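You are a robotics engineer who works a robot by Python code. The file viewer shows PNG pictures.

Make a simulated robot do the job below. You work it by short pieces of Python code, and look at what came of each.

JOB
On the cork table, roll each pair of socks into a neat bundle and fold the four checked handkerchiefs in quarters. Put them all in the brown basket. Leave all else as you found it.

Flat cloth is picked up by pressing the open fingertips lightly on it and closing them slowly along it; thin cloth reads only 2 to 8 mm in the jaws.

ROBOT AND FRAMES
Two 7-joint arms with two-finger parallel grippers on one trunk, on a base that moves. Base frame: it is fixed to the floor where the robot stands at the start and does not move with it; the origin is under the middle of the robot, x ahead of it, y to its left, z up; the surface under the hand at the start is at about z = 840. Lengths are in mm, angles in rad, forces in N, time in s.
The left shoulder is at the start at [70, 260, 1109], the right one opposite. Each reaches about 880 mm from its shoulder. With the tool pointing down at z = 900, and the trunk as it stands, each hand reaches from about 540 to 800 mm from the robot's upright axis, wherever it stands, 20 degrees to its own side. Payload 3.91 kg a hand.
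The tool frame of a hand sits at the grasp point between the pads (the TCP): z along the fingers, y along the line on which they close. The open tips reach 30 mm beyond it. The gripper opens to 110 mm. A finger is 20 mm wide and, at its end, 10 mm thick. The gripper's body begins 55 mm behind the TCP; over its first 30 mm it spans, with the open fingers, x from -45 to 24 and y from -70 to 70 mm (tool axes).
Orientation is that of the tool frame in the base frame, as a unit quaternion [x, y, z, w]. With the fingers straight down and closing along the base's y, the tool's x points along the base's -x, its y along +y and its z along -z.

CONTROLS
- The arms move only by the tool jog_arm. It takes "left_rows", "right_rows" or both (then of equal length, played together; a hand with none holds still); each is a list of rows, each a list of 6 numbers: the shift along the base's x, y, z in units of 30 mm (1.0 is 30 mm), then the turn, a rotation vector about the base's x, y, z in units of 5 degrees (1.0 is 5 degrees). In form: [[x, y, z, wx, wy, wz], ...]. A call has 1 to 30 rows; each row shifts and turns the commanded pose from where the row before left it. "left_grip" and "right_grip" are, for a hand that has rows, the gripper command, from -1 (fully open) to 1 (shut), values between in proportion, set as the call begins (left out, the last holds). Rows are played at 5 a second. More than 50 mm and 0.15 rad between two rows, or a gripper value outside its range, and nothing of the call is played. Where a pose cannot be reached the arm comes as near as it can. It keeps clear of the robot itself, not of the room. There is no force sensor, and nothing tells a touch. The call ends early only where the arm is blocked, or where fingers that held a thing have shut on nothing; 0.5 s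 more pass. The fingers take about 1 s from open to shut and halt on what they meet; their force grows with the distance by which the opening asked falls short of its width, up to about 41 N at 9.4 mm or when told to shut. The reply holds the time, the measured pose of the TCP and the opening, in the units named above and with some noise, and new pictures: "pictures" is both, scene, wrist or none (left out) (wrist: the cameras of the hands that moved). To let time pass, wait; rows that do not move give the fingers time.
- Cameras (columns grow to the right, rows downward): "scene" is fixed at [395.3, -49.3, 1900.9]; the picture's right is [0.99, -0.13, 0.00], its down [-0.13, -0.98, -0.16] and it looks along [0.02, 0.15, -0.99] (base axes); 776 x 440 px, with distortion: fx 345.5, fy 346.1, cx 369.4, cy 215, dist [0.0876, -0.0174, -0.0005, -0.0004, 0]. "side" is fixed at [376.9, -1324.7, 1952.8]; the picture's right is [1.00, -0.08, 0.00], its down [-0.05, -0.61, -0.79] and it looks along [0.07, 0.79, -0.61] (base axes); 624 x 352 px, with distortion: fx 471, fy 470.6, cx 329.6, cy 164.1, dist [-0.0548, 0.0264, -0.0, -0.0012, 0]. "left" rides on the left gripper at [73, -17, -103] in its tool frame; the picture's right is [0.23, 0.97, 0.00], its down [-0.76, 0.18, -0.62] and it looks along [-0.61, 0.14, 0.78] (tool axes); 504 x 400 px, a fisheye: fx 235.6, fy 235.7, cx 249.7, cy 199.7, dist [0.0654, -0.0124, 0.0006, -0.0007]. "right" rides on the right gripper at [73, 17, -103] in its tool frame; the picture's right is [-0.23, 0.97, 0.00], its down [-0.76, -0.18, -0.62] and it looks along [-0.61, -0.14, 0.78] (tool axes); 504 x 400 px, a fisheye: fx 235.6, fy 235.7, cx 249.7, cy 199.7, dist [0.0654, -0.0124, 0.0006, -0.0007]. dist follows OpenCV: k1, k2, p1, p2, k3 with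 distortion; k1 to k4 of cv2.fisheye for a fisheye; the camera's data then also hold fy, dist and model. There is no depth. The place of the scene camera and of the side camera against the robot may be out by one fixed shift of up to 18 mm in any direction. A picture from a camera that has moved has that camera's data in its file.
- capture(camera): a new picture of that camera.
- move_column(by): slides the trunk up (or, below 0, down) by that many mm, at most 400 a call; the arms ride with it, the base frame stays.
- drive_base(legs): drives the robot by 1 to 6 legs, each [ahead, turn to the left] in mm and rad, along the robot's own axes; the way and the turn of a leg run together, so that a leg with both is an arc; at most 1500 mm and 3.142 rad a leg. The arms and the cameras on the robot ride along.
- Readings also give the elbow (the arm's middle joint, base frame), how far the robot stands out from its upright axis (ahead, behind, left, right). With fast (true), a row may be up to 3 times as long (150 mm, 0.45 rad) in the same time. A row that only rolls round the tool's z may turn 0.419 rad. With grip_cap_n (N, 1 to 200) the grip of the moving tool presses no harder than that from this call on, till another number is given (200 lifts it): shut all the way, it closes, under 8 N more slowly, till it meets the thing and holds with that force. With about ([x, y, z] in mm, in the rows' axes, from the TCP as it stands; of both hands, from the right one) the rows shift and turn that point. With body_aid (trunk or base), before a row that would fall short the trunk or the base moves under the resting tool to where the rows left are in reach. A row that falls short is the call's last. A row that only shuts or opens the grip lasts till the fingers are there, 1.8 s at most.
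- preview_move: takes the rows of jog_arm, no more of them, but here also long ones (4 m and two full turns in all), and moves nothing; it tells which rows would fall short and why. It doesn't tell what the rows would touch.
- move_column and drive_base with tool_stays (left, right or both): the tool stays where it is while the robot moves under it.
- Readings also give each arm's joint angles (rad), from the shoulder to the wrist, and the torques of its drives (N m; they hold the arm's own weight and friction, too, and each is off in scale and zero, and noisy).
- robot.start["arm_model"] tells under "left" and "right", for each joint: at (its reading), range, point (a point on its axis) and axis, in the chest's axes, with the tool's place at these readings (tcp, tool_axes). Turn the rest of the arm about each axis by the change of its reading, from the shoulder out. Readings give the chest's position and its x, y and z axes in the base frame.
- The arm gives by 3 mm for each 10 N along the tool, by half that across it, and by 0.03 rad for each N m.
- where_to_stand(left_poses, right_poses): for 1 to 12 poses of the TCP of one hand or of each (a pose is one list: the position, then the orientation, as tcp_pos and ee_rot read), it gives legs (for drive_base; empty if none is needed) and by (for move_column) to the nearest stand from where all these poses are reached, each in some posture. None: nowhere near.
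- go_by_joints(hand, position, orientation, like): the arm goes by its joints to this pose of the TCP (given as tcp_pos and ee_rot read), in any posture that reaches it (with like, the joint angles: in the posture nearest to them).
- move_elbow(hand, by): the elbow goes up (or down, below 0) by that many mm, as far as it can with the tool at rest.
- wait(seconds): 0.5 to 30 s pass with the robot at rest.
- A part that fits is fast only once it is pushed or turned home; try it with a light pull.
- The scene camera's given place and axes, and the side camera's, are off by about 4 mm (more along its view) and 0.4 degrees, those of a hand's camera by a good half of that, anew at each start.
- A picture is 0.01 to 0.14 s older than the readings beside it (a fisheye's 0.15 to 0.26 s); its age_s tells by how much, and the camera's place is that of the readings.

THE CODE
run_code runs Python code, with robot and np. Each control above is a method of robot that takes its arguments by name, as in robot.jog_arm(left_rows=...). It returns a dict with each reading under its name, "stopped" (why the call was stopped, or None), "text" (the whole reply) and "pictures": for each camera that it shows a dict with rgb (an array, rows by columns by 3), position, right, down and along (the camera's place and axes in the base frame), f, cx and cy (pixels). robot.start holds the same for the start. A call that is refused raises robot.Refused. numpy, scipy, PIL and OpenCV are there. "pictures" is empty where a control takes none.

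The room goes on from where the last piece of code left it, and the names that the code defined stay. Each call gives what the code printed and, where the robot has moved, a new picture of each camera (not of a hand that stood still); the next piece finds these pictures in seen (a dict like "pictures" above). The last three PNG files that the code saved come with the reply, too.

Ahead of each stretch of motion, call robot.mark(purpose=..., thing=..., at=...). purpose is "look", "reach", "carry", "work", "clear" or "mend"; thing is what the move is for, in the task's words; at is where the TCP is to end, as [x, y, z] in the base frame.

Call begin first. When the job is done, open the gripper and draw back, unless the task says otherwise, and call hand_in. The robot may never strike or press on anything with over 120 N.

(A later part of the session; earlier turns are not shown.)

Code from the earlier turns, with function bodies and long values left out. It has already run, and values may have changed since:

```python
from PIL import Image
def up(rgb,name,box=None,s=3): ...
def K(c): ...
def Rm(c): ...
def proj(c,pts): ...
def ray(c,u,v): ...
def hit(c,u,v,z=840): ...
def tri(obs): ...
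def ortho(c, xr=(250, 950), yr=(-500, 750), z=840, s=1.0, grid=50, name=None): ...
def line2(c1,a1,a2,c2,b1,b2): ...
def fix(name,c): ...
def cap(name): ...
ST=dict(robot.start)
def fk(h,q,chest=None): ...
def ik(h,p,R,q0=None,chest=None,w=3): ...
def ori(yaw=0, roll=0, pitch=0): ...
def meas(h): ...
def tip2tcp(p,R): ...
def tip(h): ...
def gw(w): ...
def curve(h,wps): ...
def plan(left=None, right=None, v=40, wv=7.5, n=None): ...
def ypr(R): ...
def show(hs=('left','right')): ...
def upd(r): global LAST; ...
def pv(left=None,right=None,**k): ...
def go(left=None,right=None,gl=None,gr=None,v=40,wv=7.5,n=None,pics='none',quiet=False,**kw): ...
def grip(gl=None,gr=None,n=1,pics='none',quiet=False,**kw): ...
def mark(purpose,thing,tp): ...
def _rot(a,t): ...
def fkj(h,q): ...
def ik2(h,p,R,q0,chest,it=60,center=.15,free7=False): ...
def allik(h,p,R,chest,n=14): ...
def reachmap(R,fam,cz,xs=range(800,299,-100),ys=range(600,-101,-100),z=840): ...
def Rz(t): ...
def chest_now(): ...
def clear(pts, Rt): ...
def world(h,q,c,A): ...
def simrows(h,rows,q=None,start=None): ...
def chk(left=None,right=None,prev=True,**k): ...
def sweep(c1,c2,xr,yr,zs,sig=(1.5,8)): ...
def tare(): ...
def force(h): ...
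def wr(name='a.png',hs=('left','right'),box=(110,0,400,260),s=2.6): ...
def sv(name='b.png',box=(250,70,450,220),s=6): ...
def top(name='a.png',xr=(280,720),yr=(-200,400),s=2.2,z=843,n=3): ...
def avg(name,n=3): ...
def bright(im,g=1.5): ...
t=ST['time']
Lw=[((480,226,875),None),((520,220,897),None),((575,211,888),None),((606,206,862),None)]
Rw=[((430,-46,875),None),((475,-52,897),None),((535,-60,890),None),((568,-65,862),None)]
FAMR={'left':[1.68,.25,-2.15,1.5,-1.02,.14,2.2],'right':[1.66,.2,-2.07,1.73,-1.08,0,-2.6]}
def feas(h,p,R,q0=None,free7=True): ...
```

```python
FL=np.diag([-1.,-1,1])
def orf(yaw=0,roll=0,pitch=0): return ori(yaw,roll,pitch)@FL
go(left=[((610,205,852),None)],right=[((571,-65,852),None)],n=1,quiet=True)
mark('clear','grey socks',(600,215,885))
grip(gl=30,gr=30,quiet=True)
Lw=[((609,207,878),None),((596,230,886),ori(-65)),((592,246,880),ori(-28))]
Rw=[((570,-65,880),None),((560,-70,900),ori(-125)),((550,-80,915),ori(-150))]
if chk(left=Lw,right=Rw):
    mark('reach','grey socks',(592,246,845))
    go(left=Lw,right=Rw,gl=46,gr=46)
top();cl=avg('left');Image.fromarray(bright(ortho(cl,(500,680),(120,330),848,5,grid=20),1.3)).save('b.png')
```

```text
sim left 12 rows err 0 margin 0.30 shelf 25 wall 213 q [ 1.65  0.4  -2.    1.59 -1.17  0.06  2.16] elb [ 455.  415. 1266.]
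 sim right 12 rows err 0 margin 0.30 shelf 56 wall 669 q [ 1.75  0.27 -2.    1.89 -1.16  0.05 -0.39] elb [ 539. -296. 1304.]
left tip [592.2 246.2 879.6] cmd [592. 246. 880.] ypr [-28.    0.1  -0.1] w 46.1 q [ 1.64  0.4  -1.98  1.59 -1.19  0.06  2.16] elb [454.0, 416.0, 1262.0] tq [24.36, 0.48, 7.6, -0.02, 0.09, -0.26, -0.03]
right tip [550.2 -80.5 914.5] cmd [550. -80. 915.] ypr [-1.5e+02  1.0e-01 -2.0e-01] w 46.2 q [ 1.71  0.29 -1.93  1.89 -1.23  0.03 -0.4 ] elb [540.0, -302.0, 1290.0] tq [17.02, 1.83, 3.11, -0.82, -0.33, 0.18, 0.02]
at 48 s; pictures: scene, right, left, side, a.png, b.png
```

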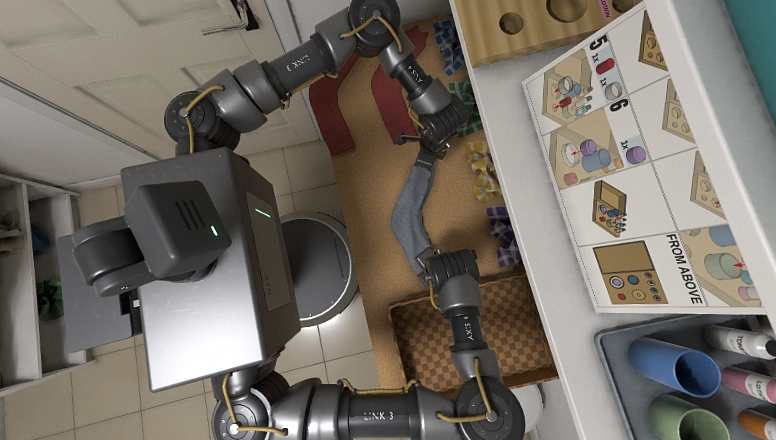

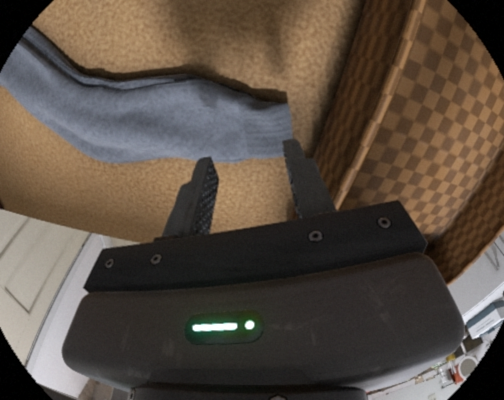

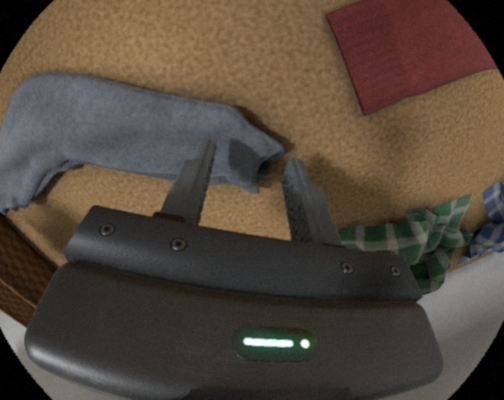

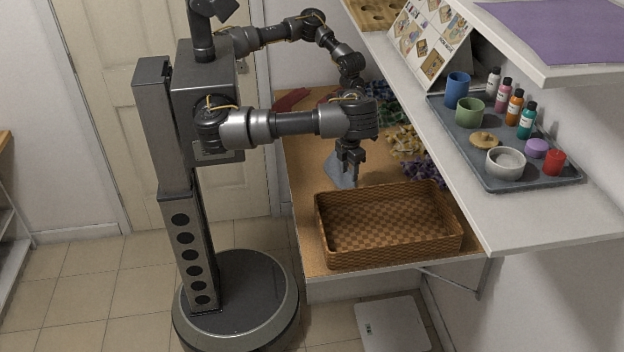

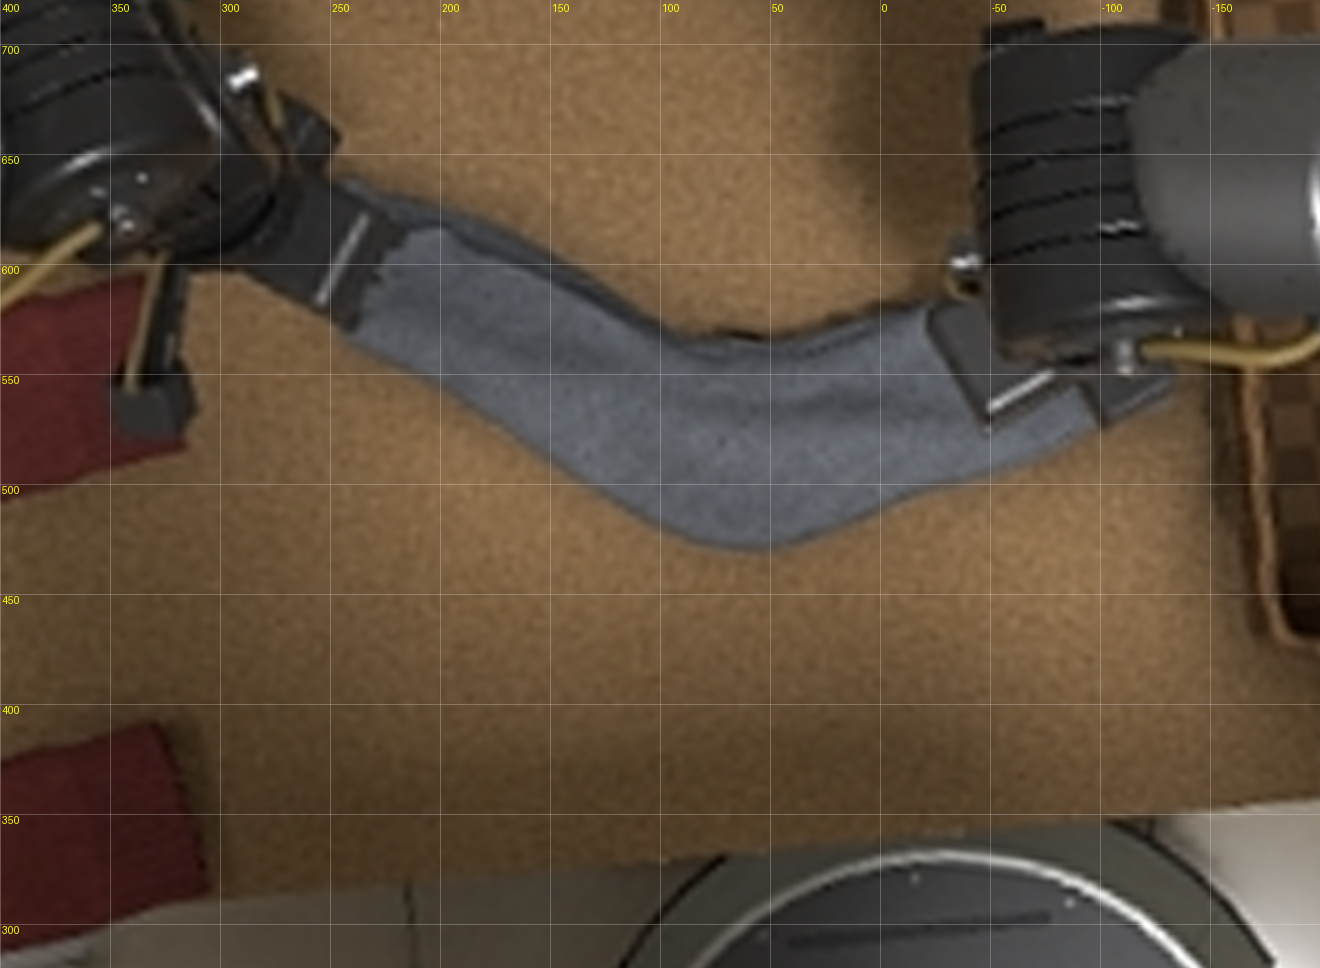

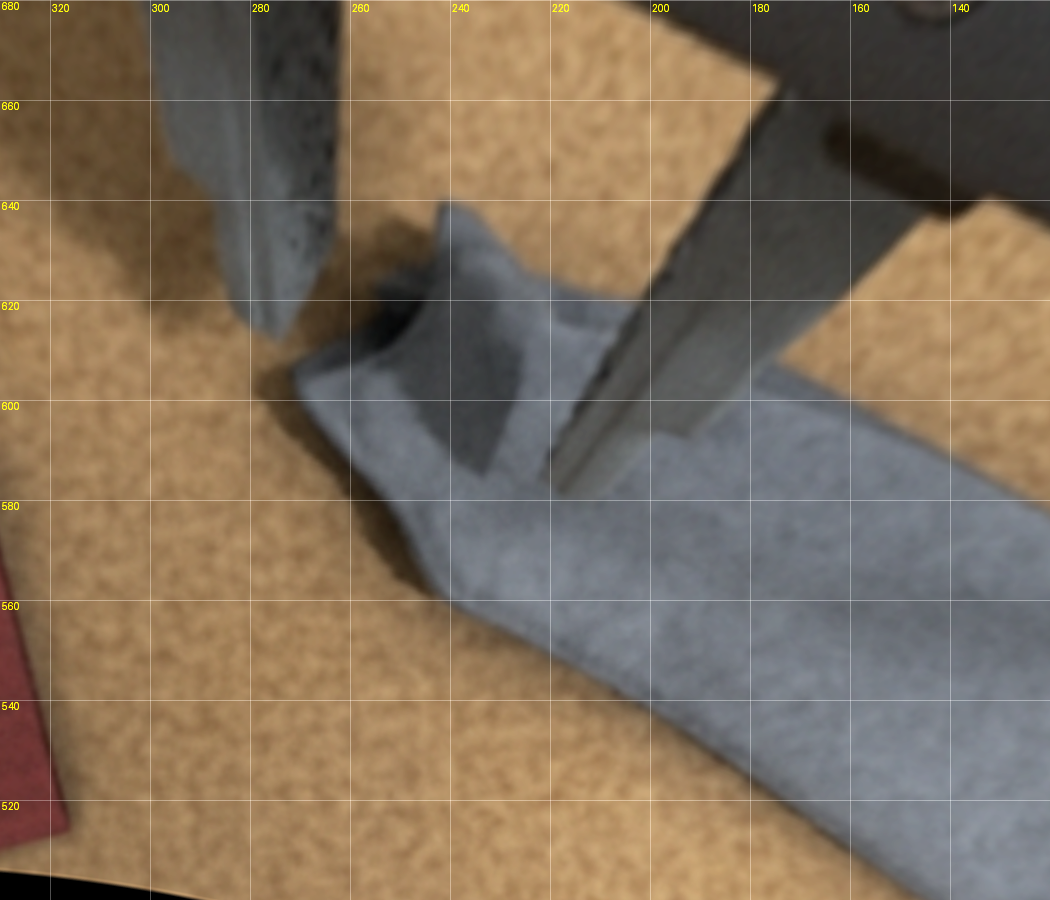

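```python
go(left=[((606,241,858),ori(-32,-5)),((606,241,840),None)],v=20)
grip(gl=0,grip_cap_n=15)
wr(hs=('left',),box=(130,50,380,260),s=4)
```

```text
left tip [605.5 240.8 842.9] cmd [606. 241. 840.] ypr [-32.1  -5.   -0.1] w 46.1 q [ 1.56  0.38 -2.    1.41 -1.12  0.14  1.96] elb [458.0, 406.0, 1233.0] tq [21.54, -0.07, 5.74, 0.3, 0.34, -0.2, -0.05]
left tip [605.6 238.2 843. ] cmd [606. 241. 840.] ypr [-32.   -5.1   0.1] w 4.8 q [ 1.56  0.38 -1.99  1.42 -1.12  0.14  1.96] elb [458.0, 406.0, 1232.0] tq [22.48, 0.97, 4.36, -0.45, -0.33, -0.78, 0.01]
at 53 s; pictures: scene, left, side, a.png
```

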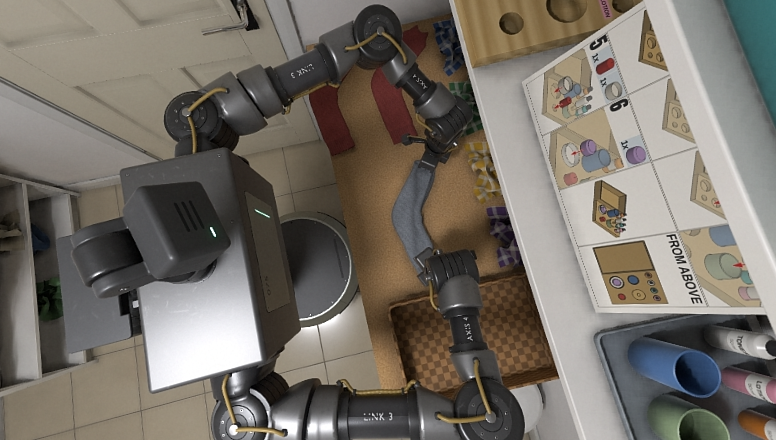

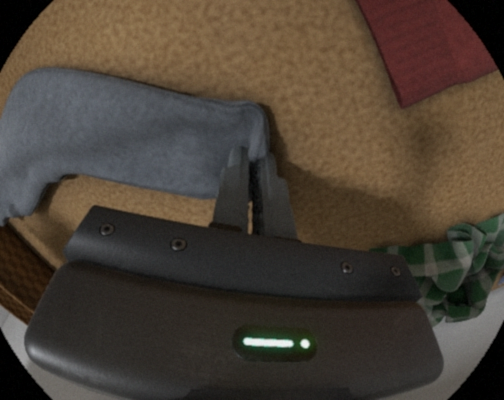

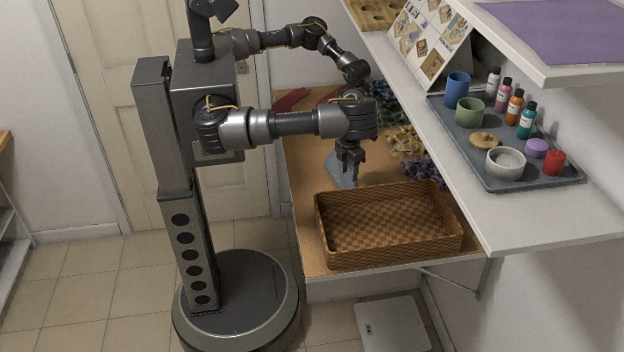

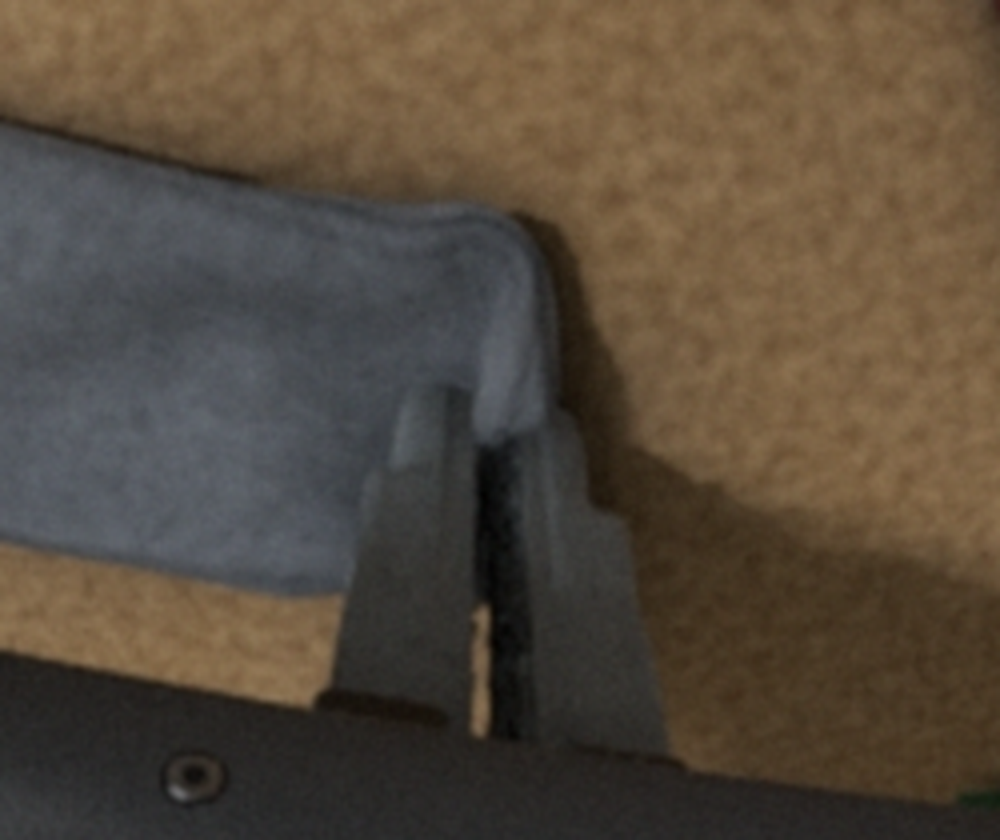

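```python
def fdir(yaw): return np.array([np.sin(np.radians(yaw)),-np.cos(np.radians(yaw)),0])
Z=np.array([0,0,1.])
p0=np.array([606,240,0.]);f=fdir(-32)
Lw=[(p0+f*4+Z*858,ori(-32,3,3)),(p0+f*18+Z*866,ori(-32,18,8)),(p0+f*34+Z*858,ori(-32,32,10))]
if chk(left=Lw,v=15):
    mark('work','grey socks',Lw[-1][0])
    go(left=Lw,v=15)
wr(hs=('left',),box=(130,50,380,260),s=4)
```

```text
sim left 7 rows err 0 margin 0.09 shelf 52 wall 220 q [ 1.62  0.06 -2.2   1.81 -1.38 -0.51  2.69] elb [ 487.  291. 1249.]
left tip [587.5 211.  858. ] cmd [588.  211.2 858. ] ypr [-31.8  31.9   9.9] w 4.9 q [ 1.64  0.03 -2.25  1.81 -1.33 -0.48  2.71] elb [488.0, 283.0, 1259.0] tq [22.45, 1.06, 5.91, 0.12, -0.78, -0.36, 0.01]
at 55 s; pictures: scene, left, side, a.png
```

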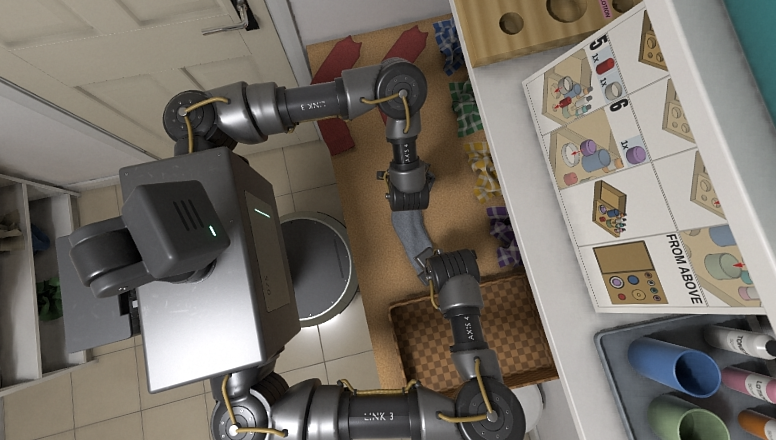

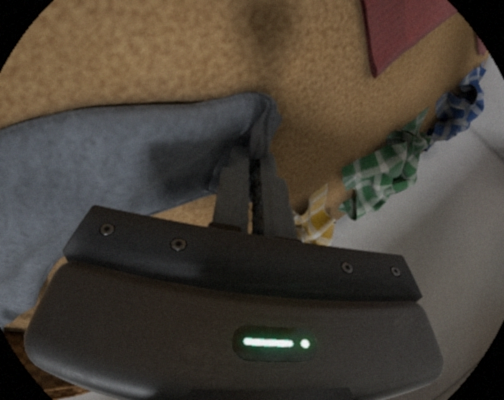

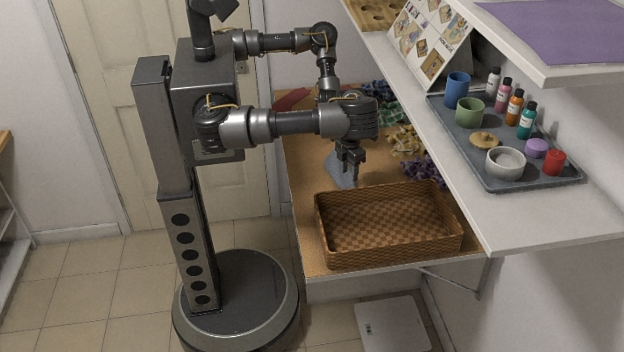

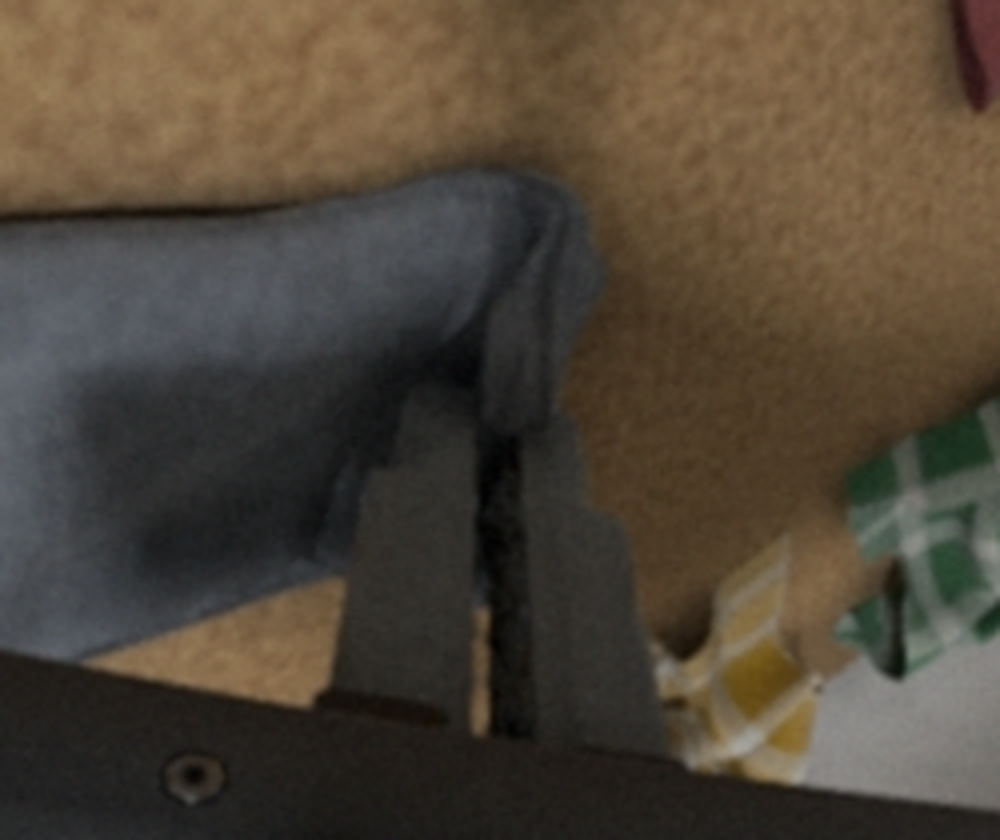

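```python
go(left=[(p0+f*46+Z*861,None),(p0+f*58+Z*858,ori(-32,30,10))],v=12,quiet=True)
wr('a.png',hs=('left',),box=(130,50,380,260),s=3)
grip(gl=14,quiet=True)
Lw=[(p0+f*80+Z*861,None),(p0+f*88+Z*880,ori(-32,20,6)),(p0+f*60+Z*890,ori(-32,0,0)),(p0+f*42+Z*885,ori(-32,-8,0))]
if chk(left=Lw,v=25):
    mark('reach','grey socks',Lw[-1][0])
    go(left=Lw[:1],v=15,quiet=True);go(left=Lw[1:],gl=50)
wr('b.png',hs=('left',),box=(100,50,380,260),s=3.5)
```

```text
sim left 8 rows err 0 margin 0.16 shelf 28 wall 230 q [ 1.71  0.35 -2.1   1.58 -1.01  0.24  2.15] elb [ 460.  398. 1282.]
left tip [583.7 203.7 885.3] cmd [583.7 204.4 885. ] ypr [-32.3  -7.8   0.1] w 50.0 q [ 1.7   0.35 -2.09  1.58 -1.02  0.23  2.14] elb [460.0, 399.0, 1281.0] tq [25.28, 0.14, 7.25, -0.18, 0.08, -0.11, 0.09]
at 63 s; pictures: scene, left, side, a.png, b.png
```

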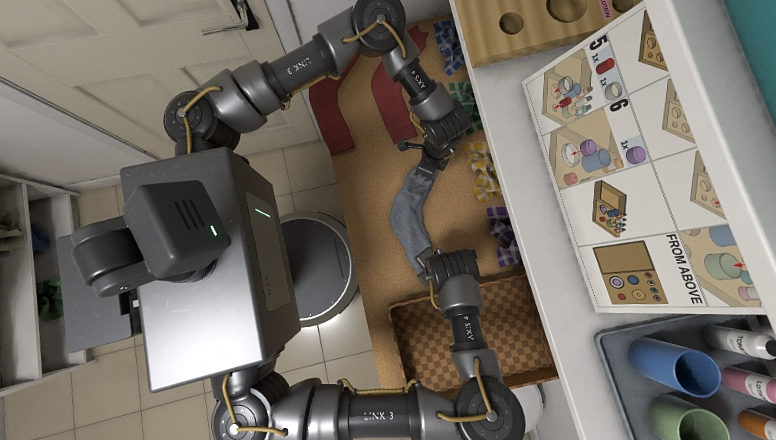

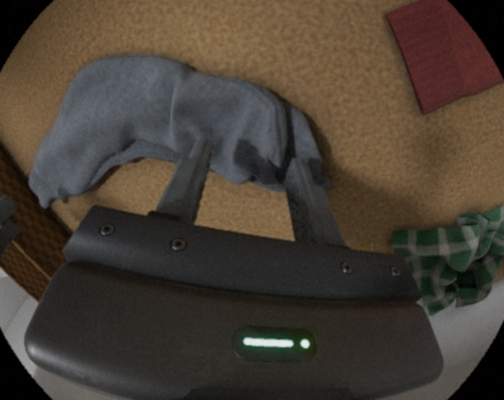

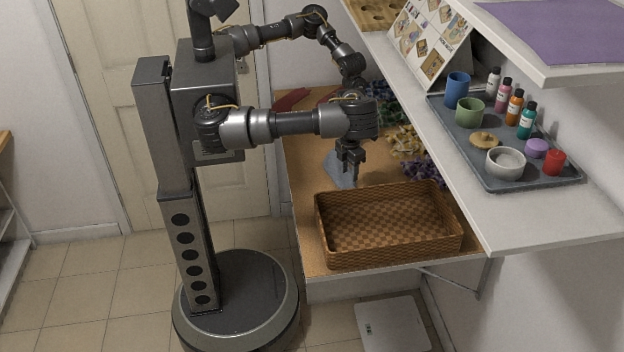

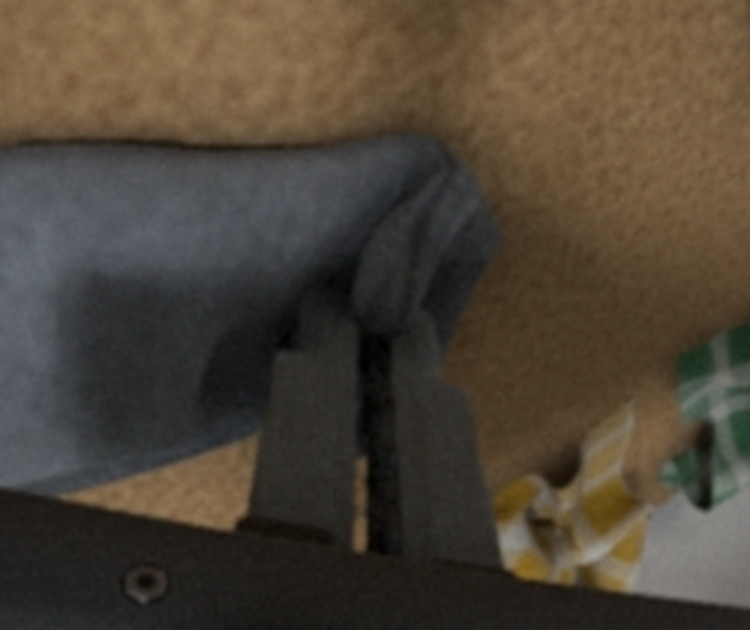

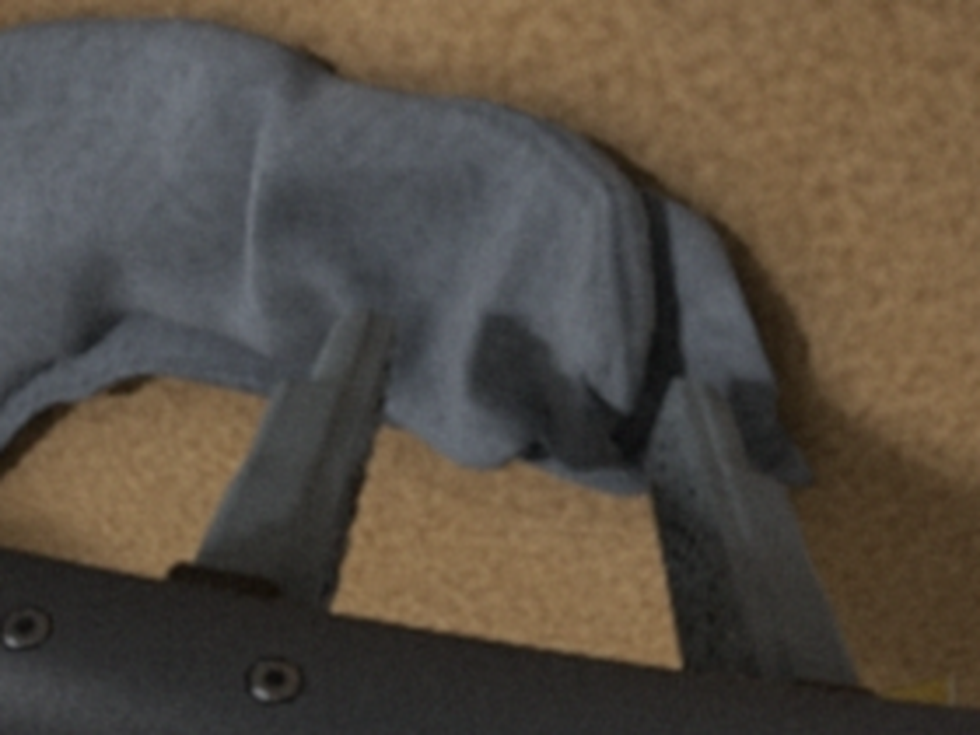

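```python
cl=avg('left',5);Image.fromarray(bright(ortho(cl,(440,680),(20,280),850,4.5,grid=20),1.5)).save('a.png')
cr=avg('right',5);up(bright(cr['rgb'],1.2),'b.png',(0,0,320,220),4)
top('c.png',xr=(430,680),yr=(-160,300),s=3,z=850);
```

```text
at 63 s; pictures: a.png, b.png, c.png
```

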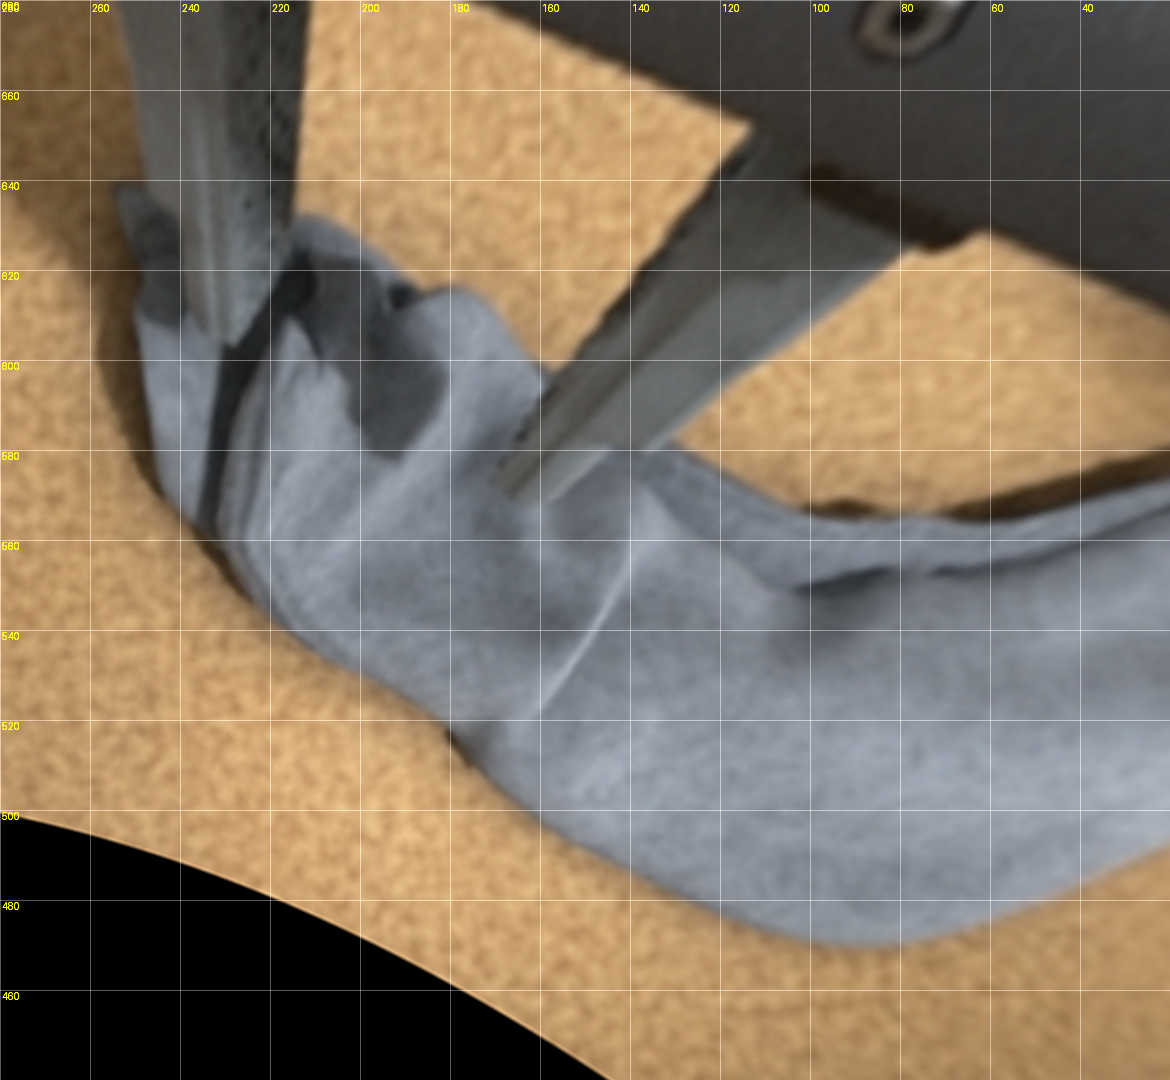

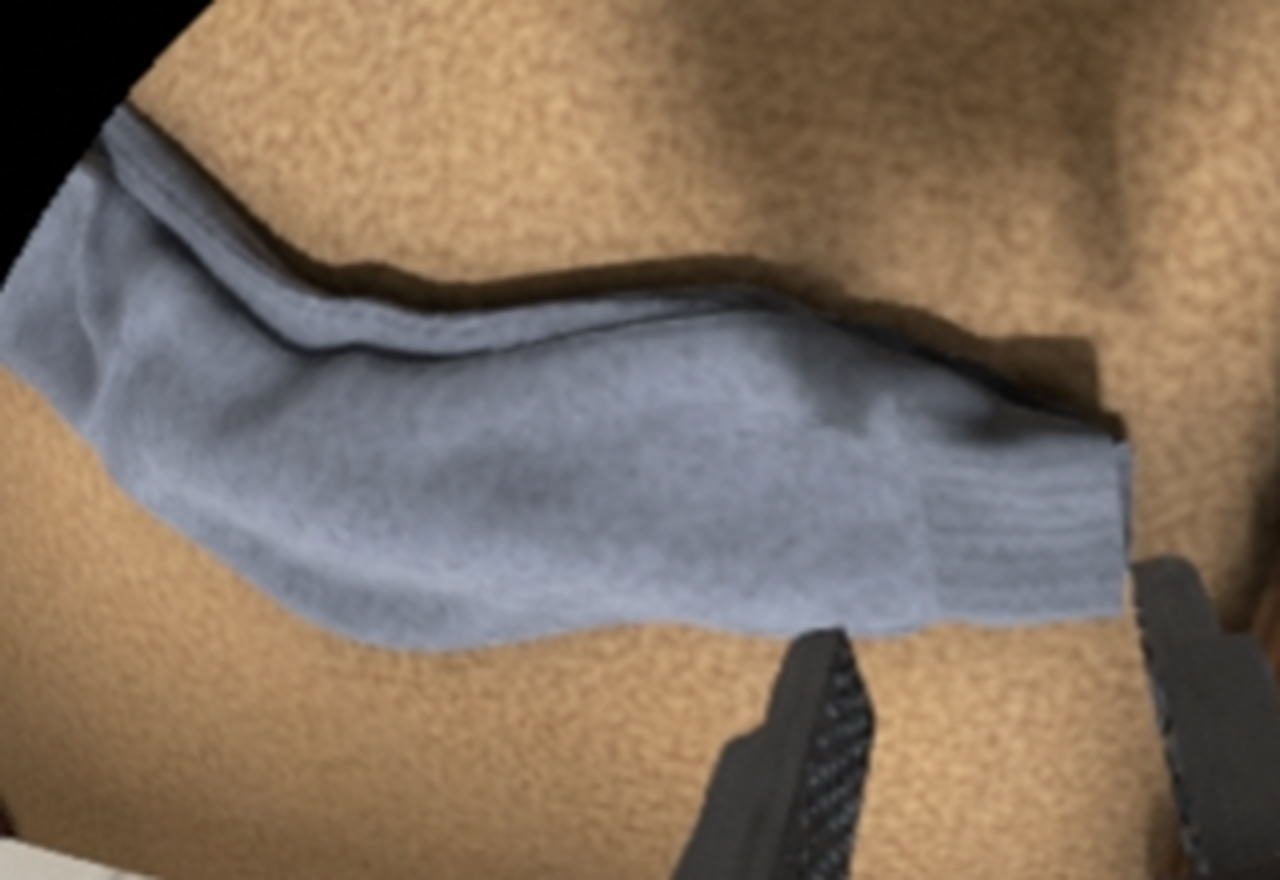

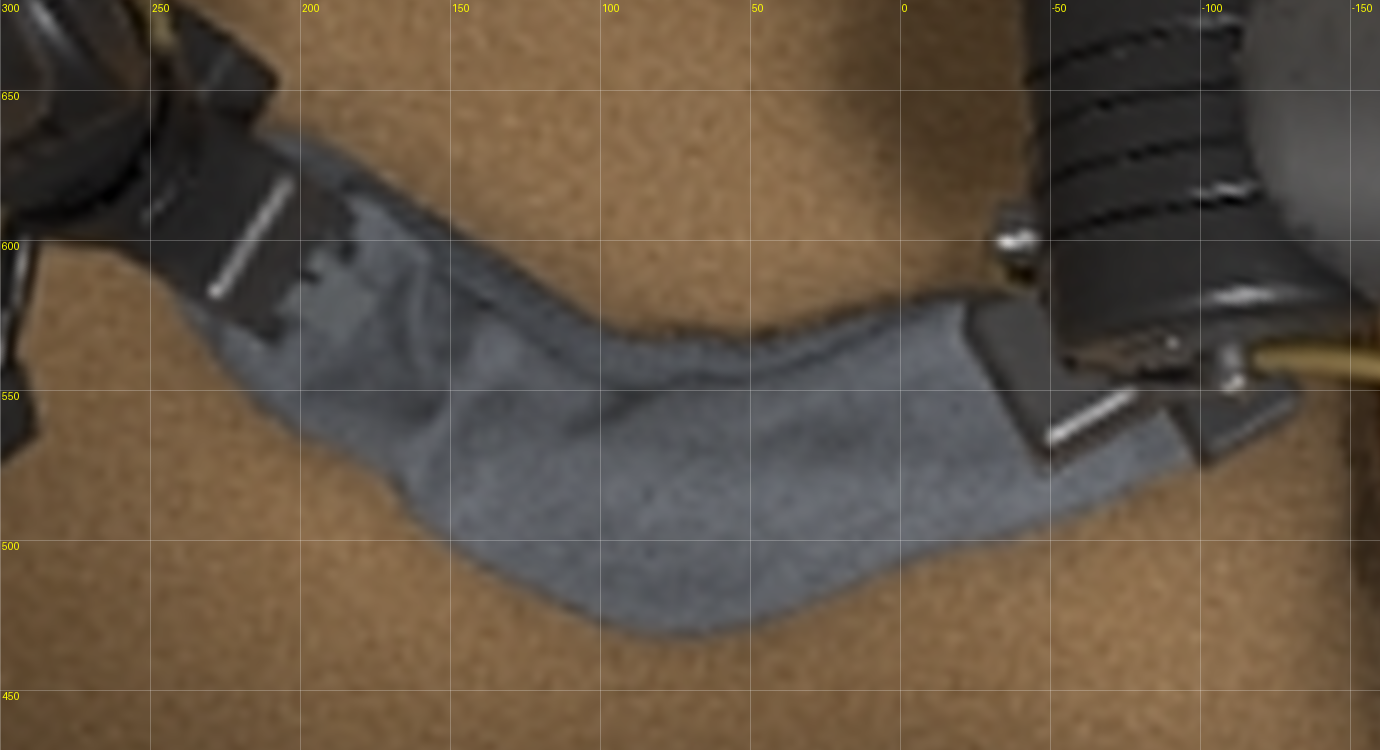

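```python
mark('mend','grey socks',(603,234,843))
go(left=[((601,231,880),ori(-30,-5)),((603,235,862),None)],gl=64,v=20)
wr('a.png',hs=('left',),box=(100,50,380,260),s=3.5)
```

```text
left tip [602.5 234.6 861.3] cmd [603. 235. 862.] ypr [-29.8  -5.1  -0.2] w 64.0 q [ 1.66  0.35 -2.12  1.48 -1.02  0.21  2.09] elb [461.0, 400.0, 1266.0] tq [26.03, 0.81, 7.09, -0.25, 0.12, -0.12, 0.05]
at 65 s; pictures: scene, left, side, a.png
```

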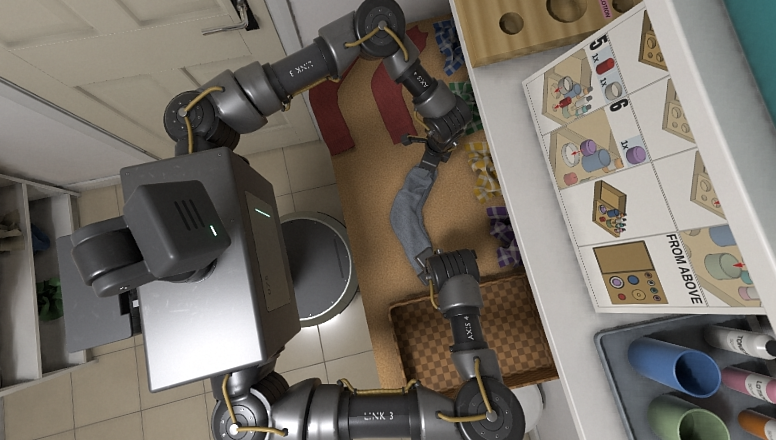

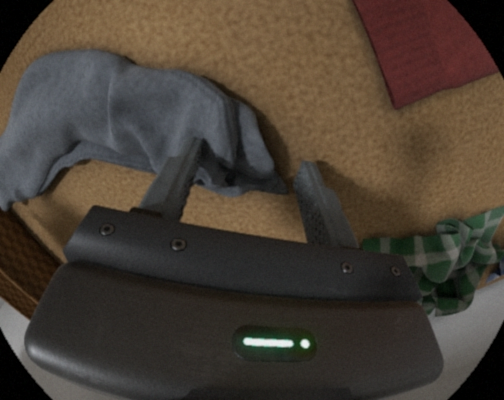

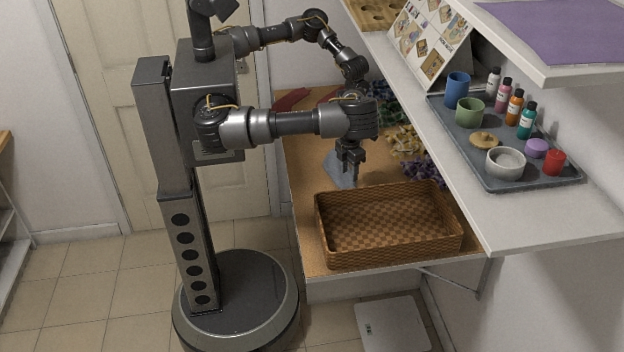

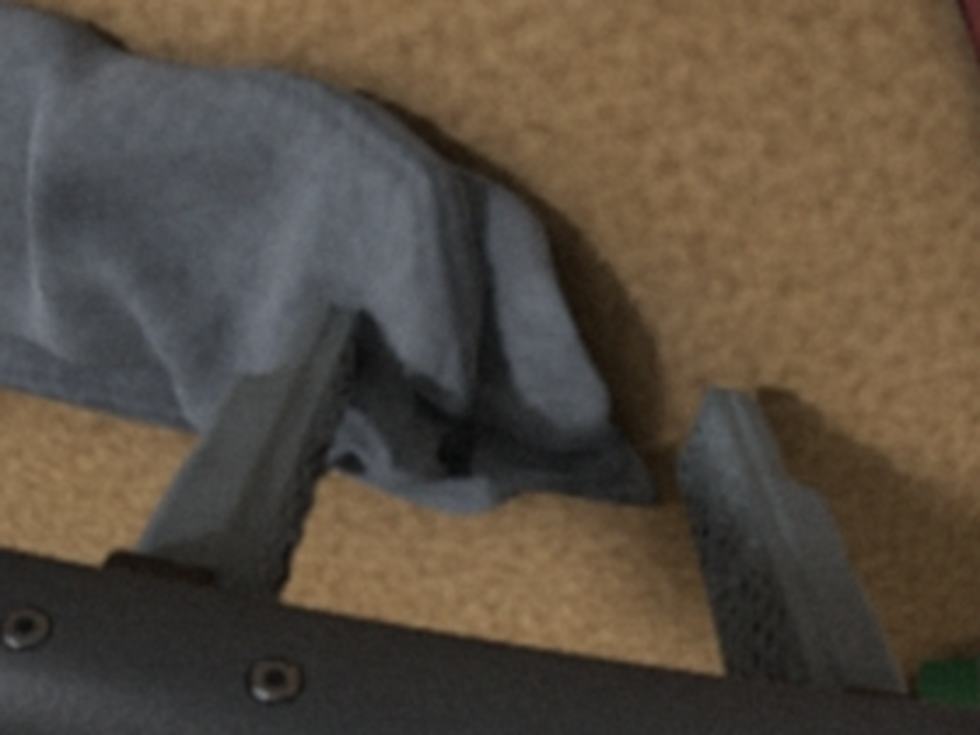

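```python
go(left=[((600,229,852),None),((600,229,840.5),None)],v=15,quiet=True)
grip(gl=0,grip_cap_n=15)
wr('a.png',hs=('left',),box=(100,50,380,260),s=3.5)
p0=np.array([600,229,0.]);f=fdir(-31)
mark('work','grey socks',p0+f*20+Z*885)
go(left=[(p0+f*0+Z*862,ori(-31,0,2)),(p0+f*14+Z*884,ori(-31,14,6))],v=15)
wr('b.png',hs=('left',),box=(100,50,380,260),s=3.5)
```

```text
left tip [598.9 226.6 842.6] cmd [600.  229.  840.5] ypr [-30.2  -5.3  -0.1] w 6.4 q [ 1.63  0.33 -2.14  1.48 -0.98  0.19  2.1 ] elb [464.0, 393.0, 1255.0] tq [23.07, 1.73, 4.67, -1.0, -0.57, -0.64, -0.01]
left tip [592.3 217.  884. ] cmd [592.8 217.  884. ] ypr [-30.7  14.1   6.1] w 6.2 q [ 1.73  0.25 -2.14  1.78 -1.13 -0.19  2.42] elb [472.0, 362.0, 1294.0] tq [24.51, 0.52, 6.74, -0.29, -0.37, -0.28, 0.02]
at 73 s; pictures: scene, left, side, a.png, b.png
```

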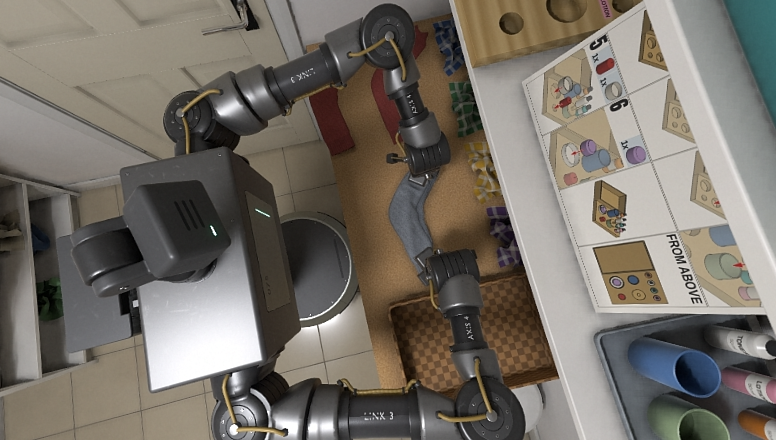

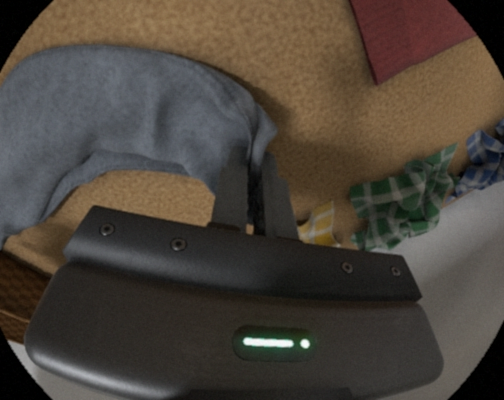

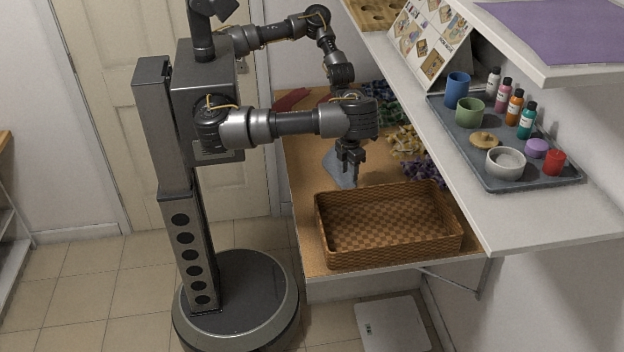

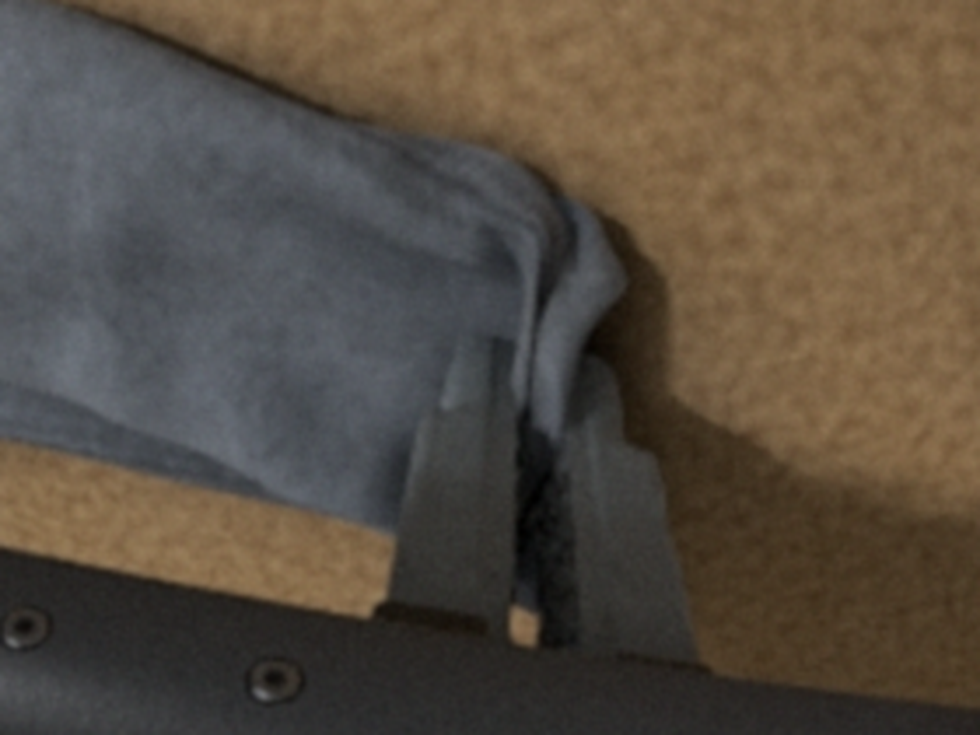

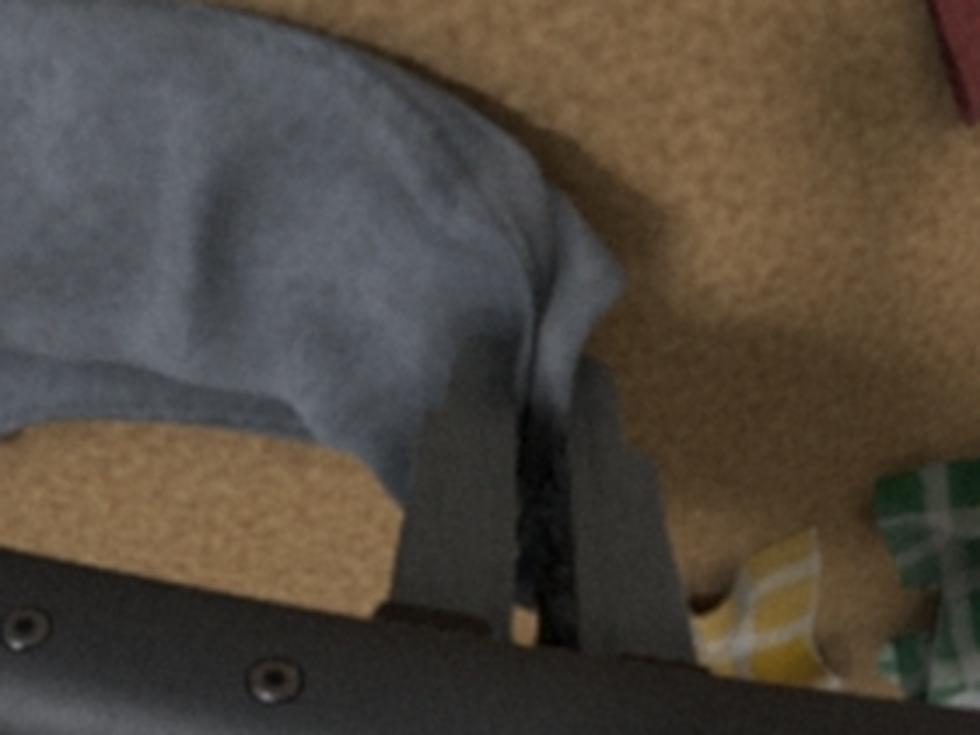

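```python
Lw=[(p0+f*45+Z*884,ori(-31,24,8)),(p0+f*74+Z*869,ori(-31,30,8))]
if chk(left=Lw,v=15):
    mark('work','grey socks',Lw[-1][0])
    go(left=Lw,v=15)
wr('a.png',hs=('left',),box=(100,50,380,260),s=3.5)
```

```text
sim left 6 rows err 0 margin 0.12 shelf 68 wall 282 q [ 1.69 -0.1  -2.24  1.84 -1.35 -0.35  2.85] elb [ 488.  234. 1275.]
left tip [561.  164.7 868.7] cmd [561.9 165.6 869. ] ypr [-30.7  30.    8.2] w 6.2 q [ 1.71 -0.11 -2.26  1.85 -1.32 -0.34  2.87] elb [487.0, 230.0, 1279.0] tq [21.99, 2.25, 5.47, -0.07, -0.92, -0.42, -0.03]
at 79 s; pictures: scene, left, side, a.png
```

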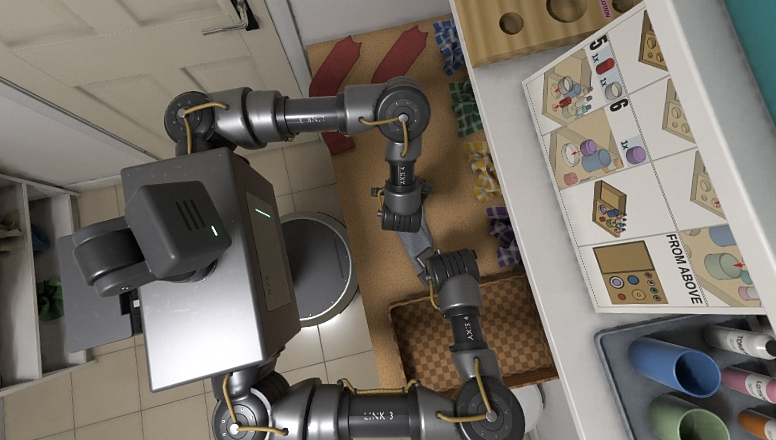

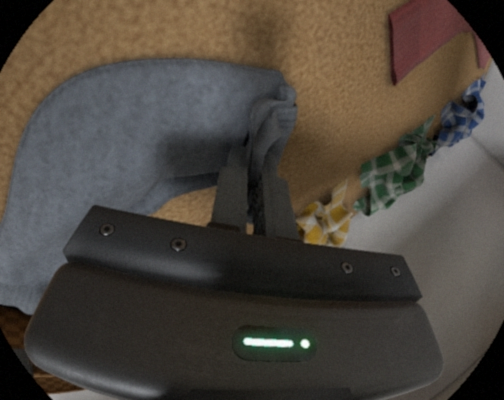

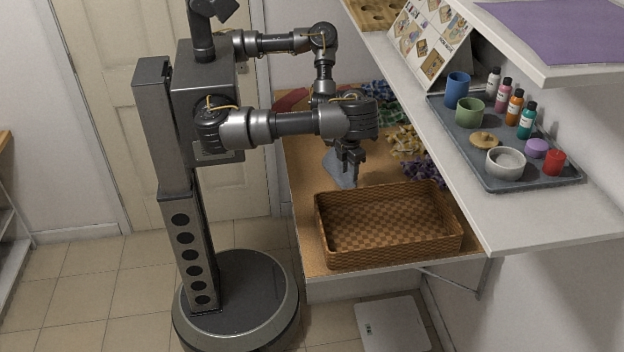

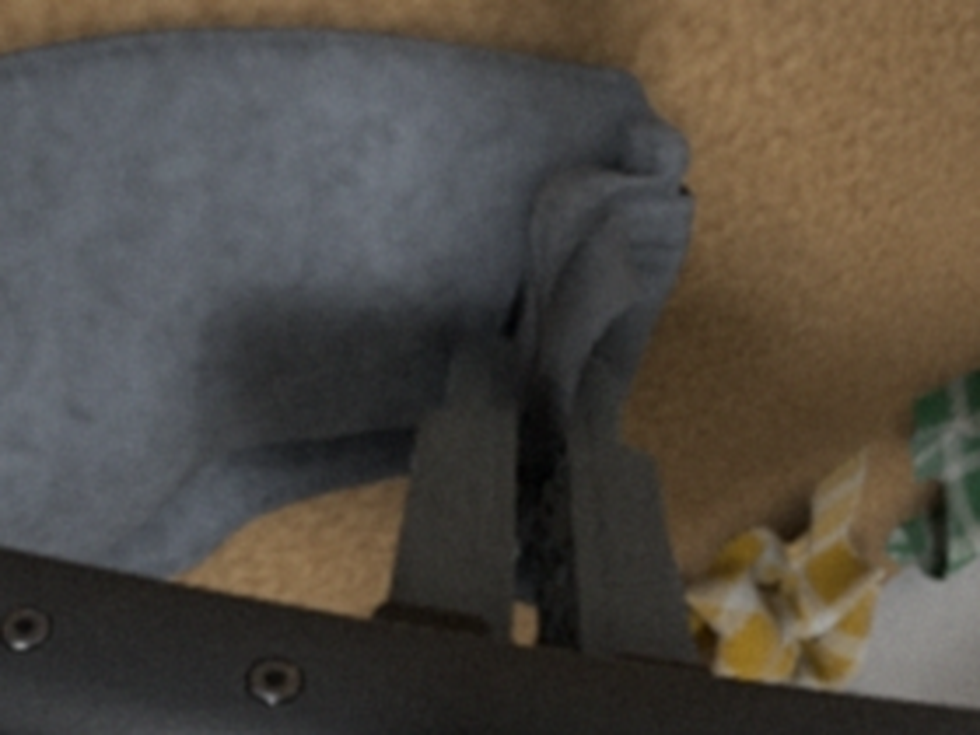

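```python
cl=avg('left');print([(hit(cl,u,v,z).round(),round(float((hit(cl,u,v,z)-p0)@f))) for u,v,z in[(297,110,852),(279,70,845),(281,160,852)]])
grip(gl=16,quiet=True)
Lw=[(p0+f*100+Z*871,None),(p0+f*108+Z*886,ori(-31,24,6)),(p0+f*85+Z*900,ori(-31,5,0)),(p0+f*58+Z*897,ori(-31,-12,0))]
if chk(left=Lw,v=25):
    mark('reach','grey socks',Lw[-1][0])
    go(left=Lw[:1],v=15,quiet=True);go(left=Lw[1:],gl=60)
cl=avg('left',4);up(bright(cl['rgb'],1.3),'a.png',(80,30,380,260),3.5)
Image.fromarray(bright(ortho(cl,(440,680),(20,280),855,4,grid=20),1.4)).save('b.png')
```

```text
[(array([556., 214., 852.]), 35), (array([524., 210., 845.]), 56), (array([598., 193., 852.]), 32)]
 sim left 8 rows err 0 margin 0.09 shelf 26 wall 230 q [ 1.72  0.35 -2.07  1.63 -0.99  0.28  2.22] elb [ 460.  398. 1286.]
left tip [569.8 179.5 896.8] cmd [570.1 179.3 897. ] ypr [-31.  -12.1   0. ] w 60.1 q [ 1.7   0.36 -2.05  1.62 -1.    0.28  2.21] elb [459.0, 400.0, 1284.0] tq [24.55, 0.23, 7.74, -0.06, 0.25, 0.0, 0.03]
at 85 s; pictures: scene, left, side, a.png, b.png
```

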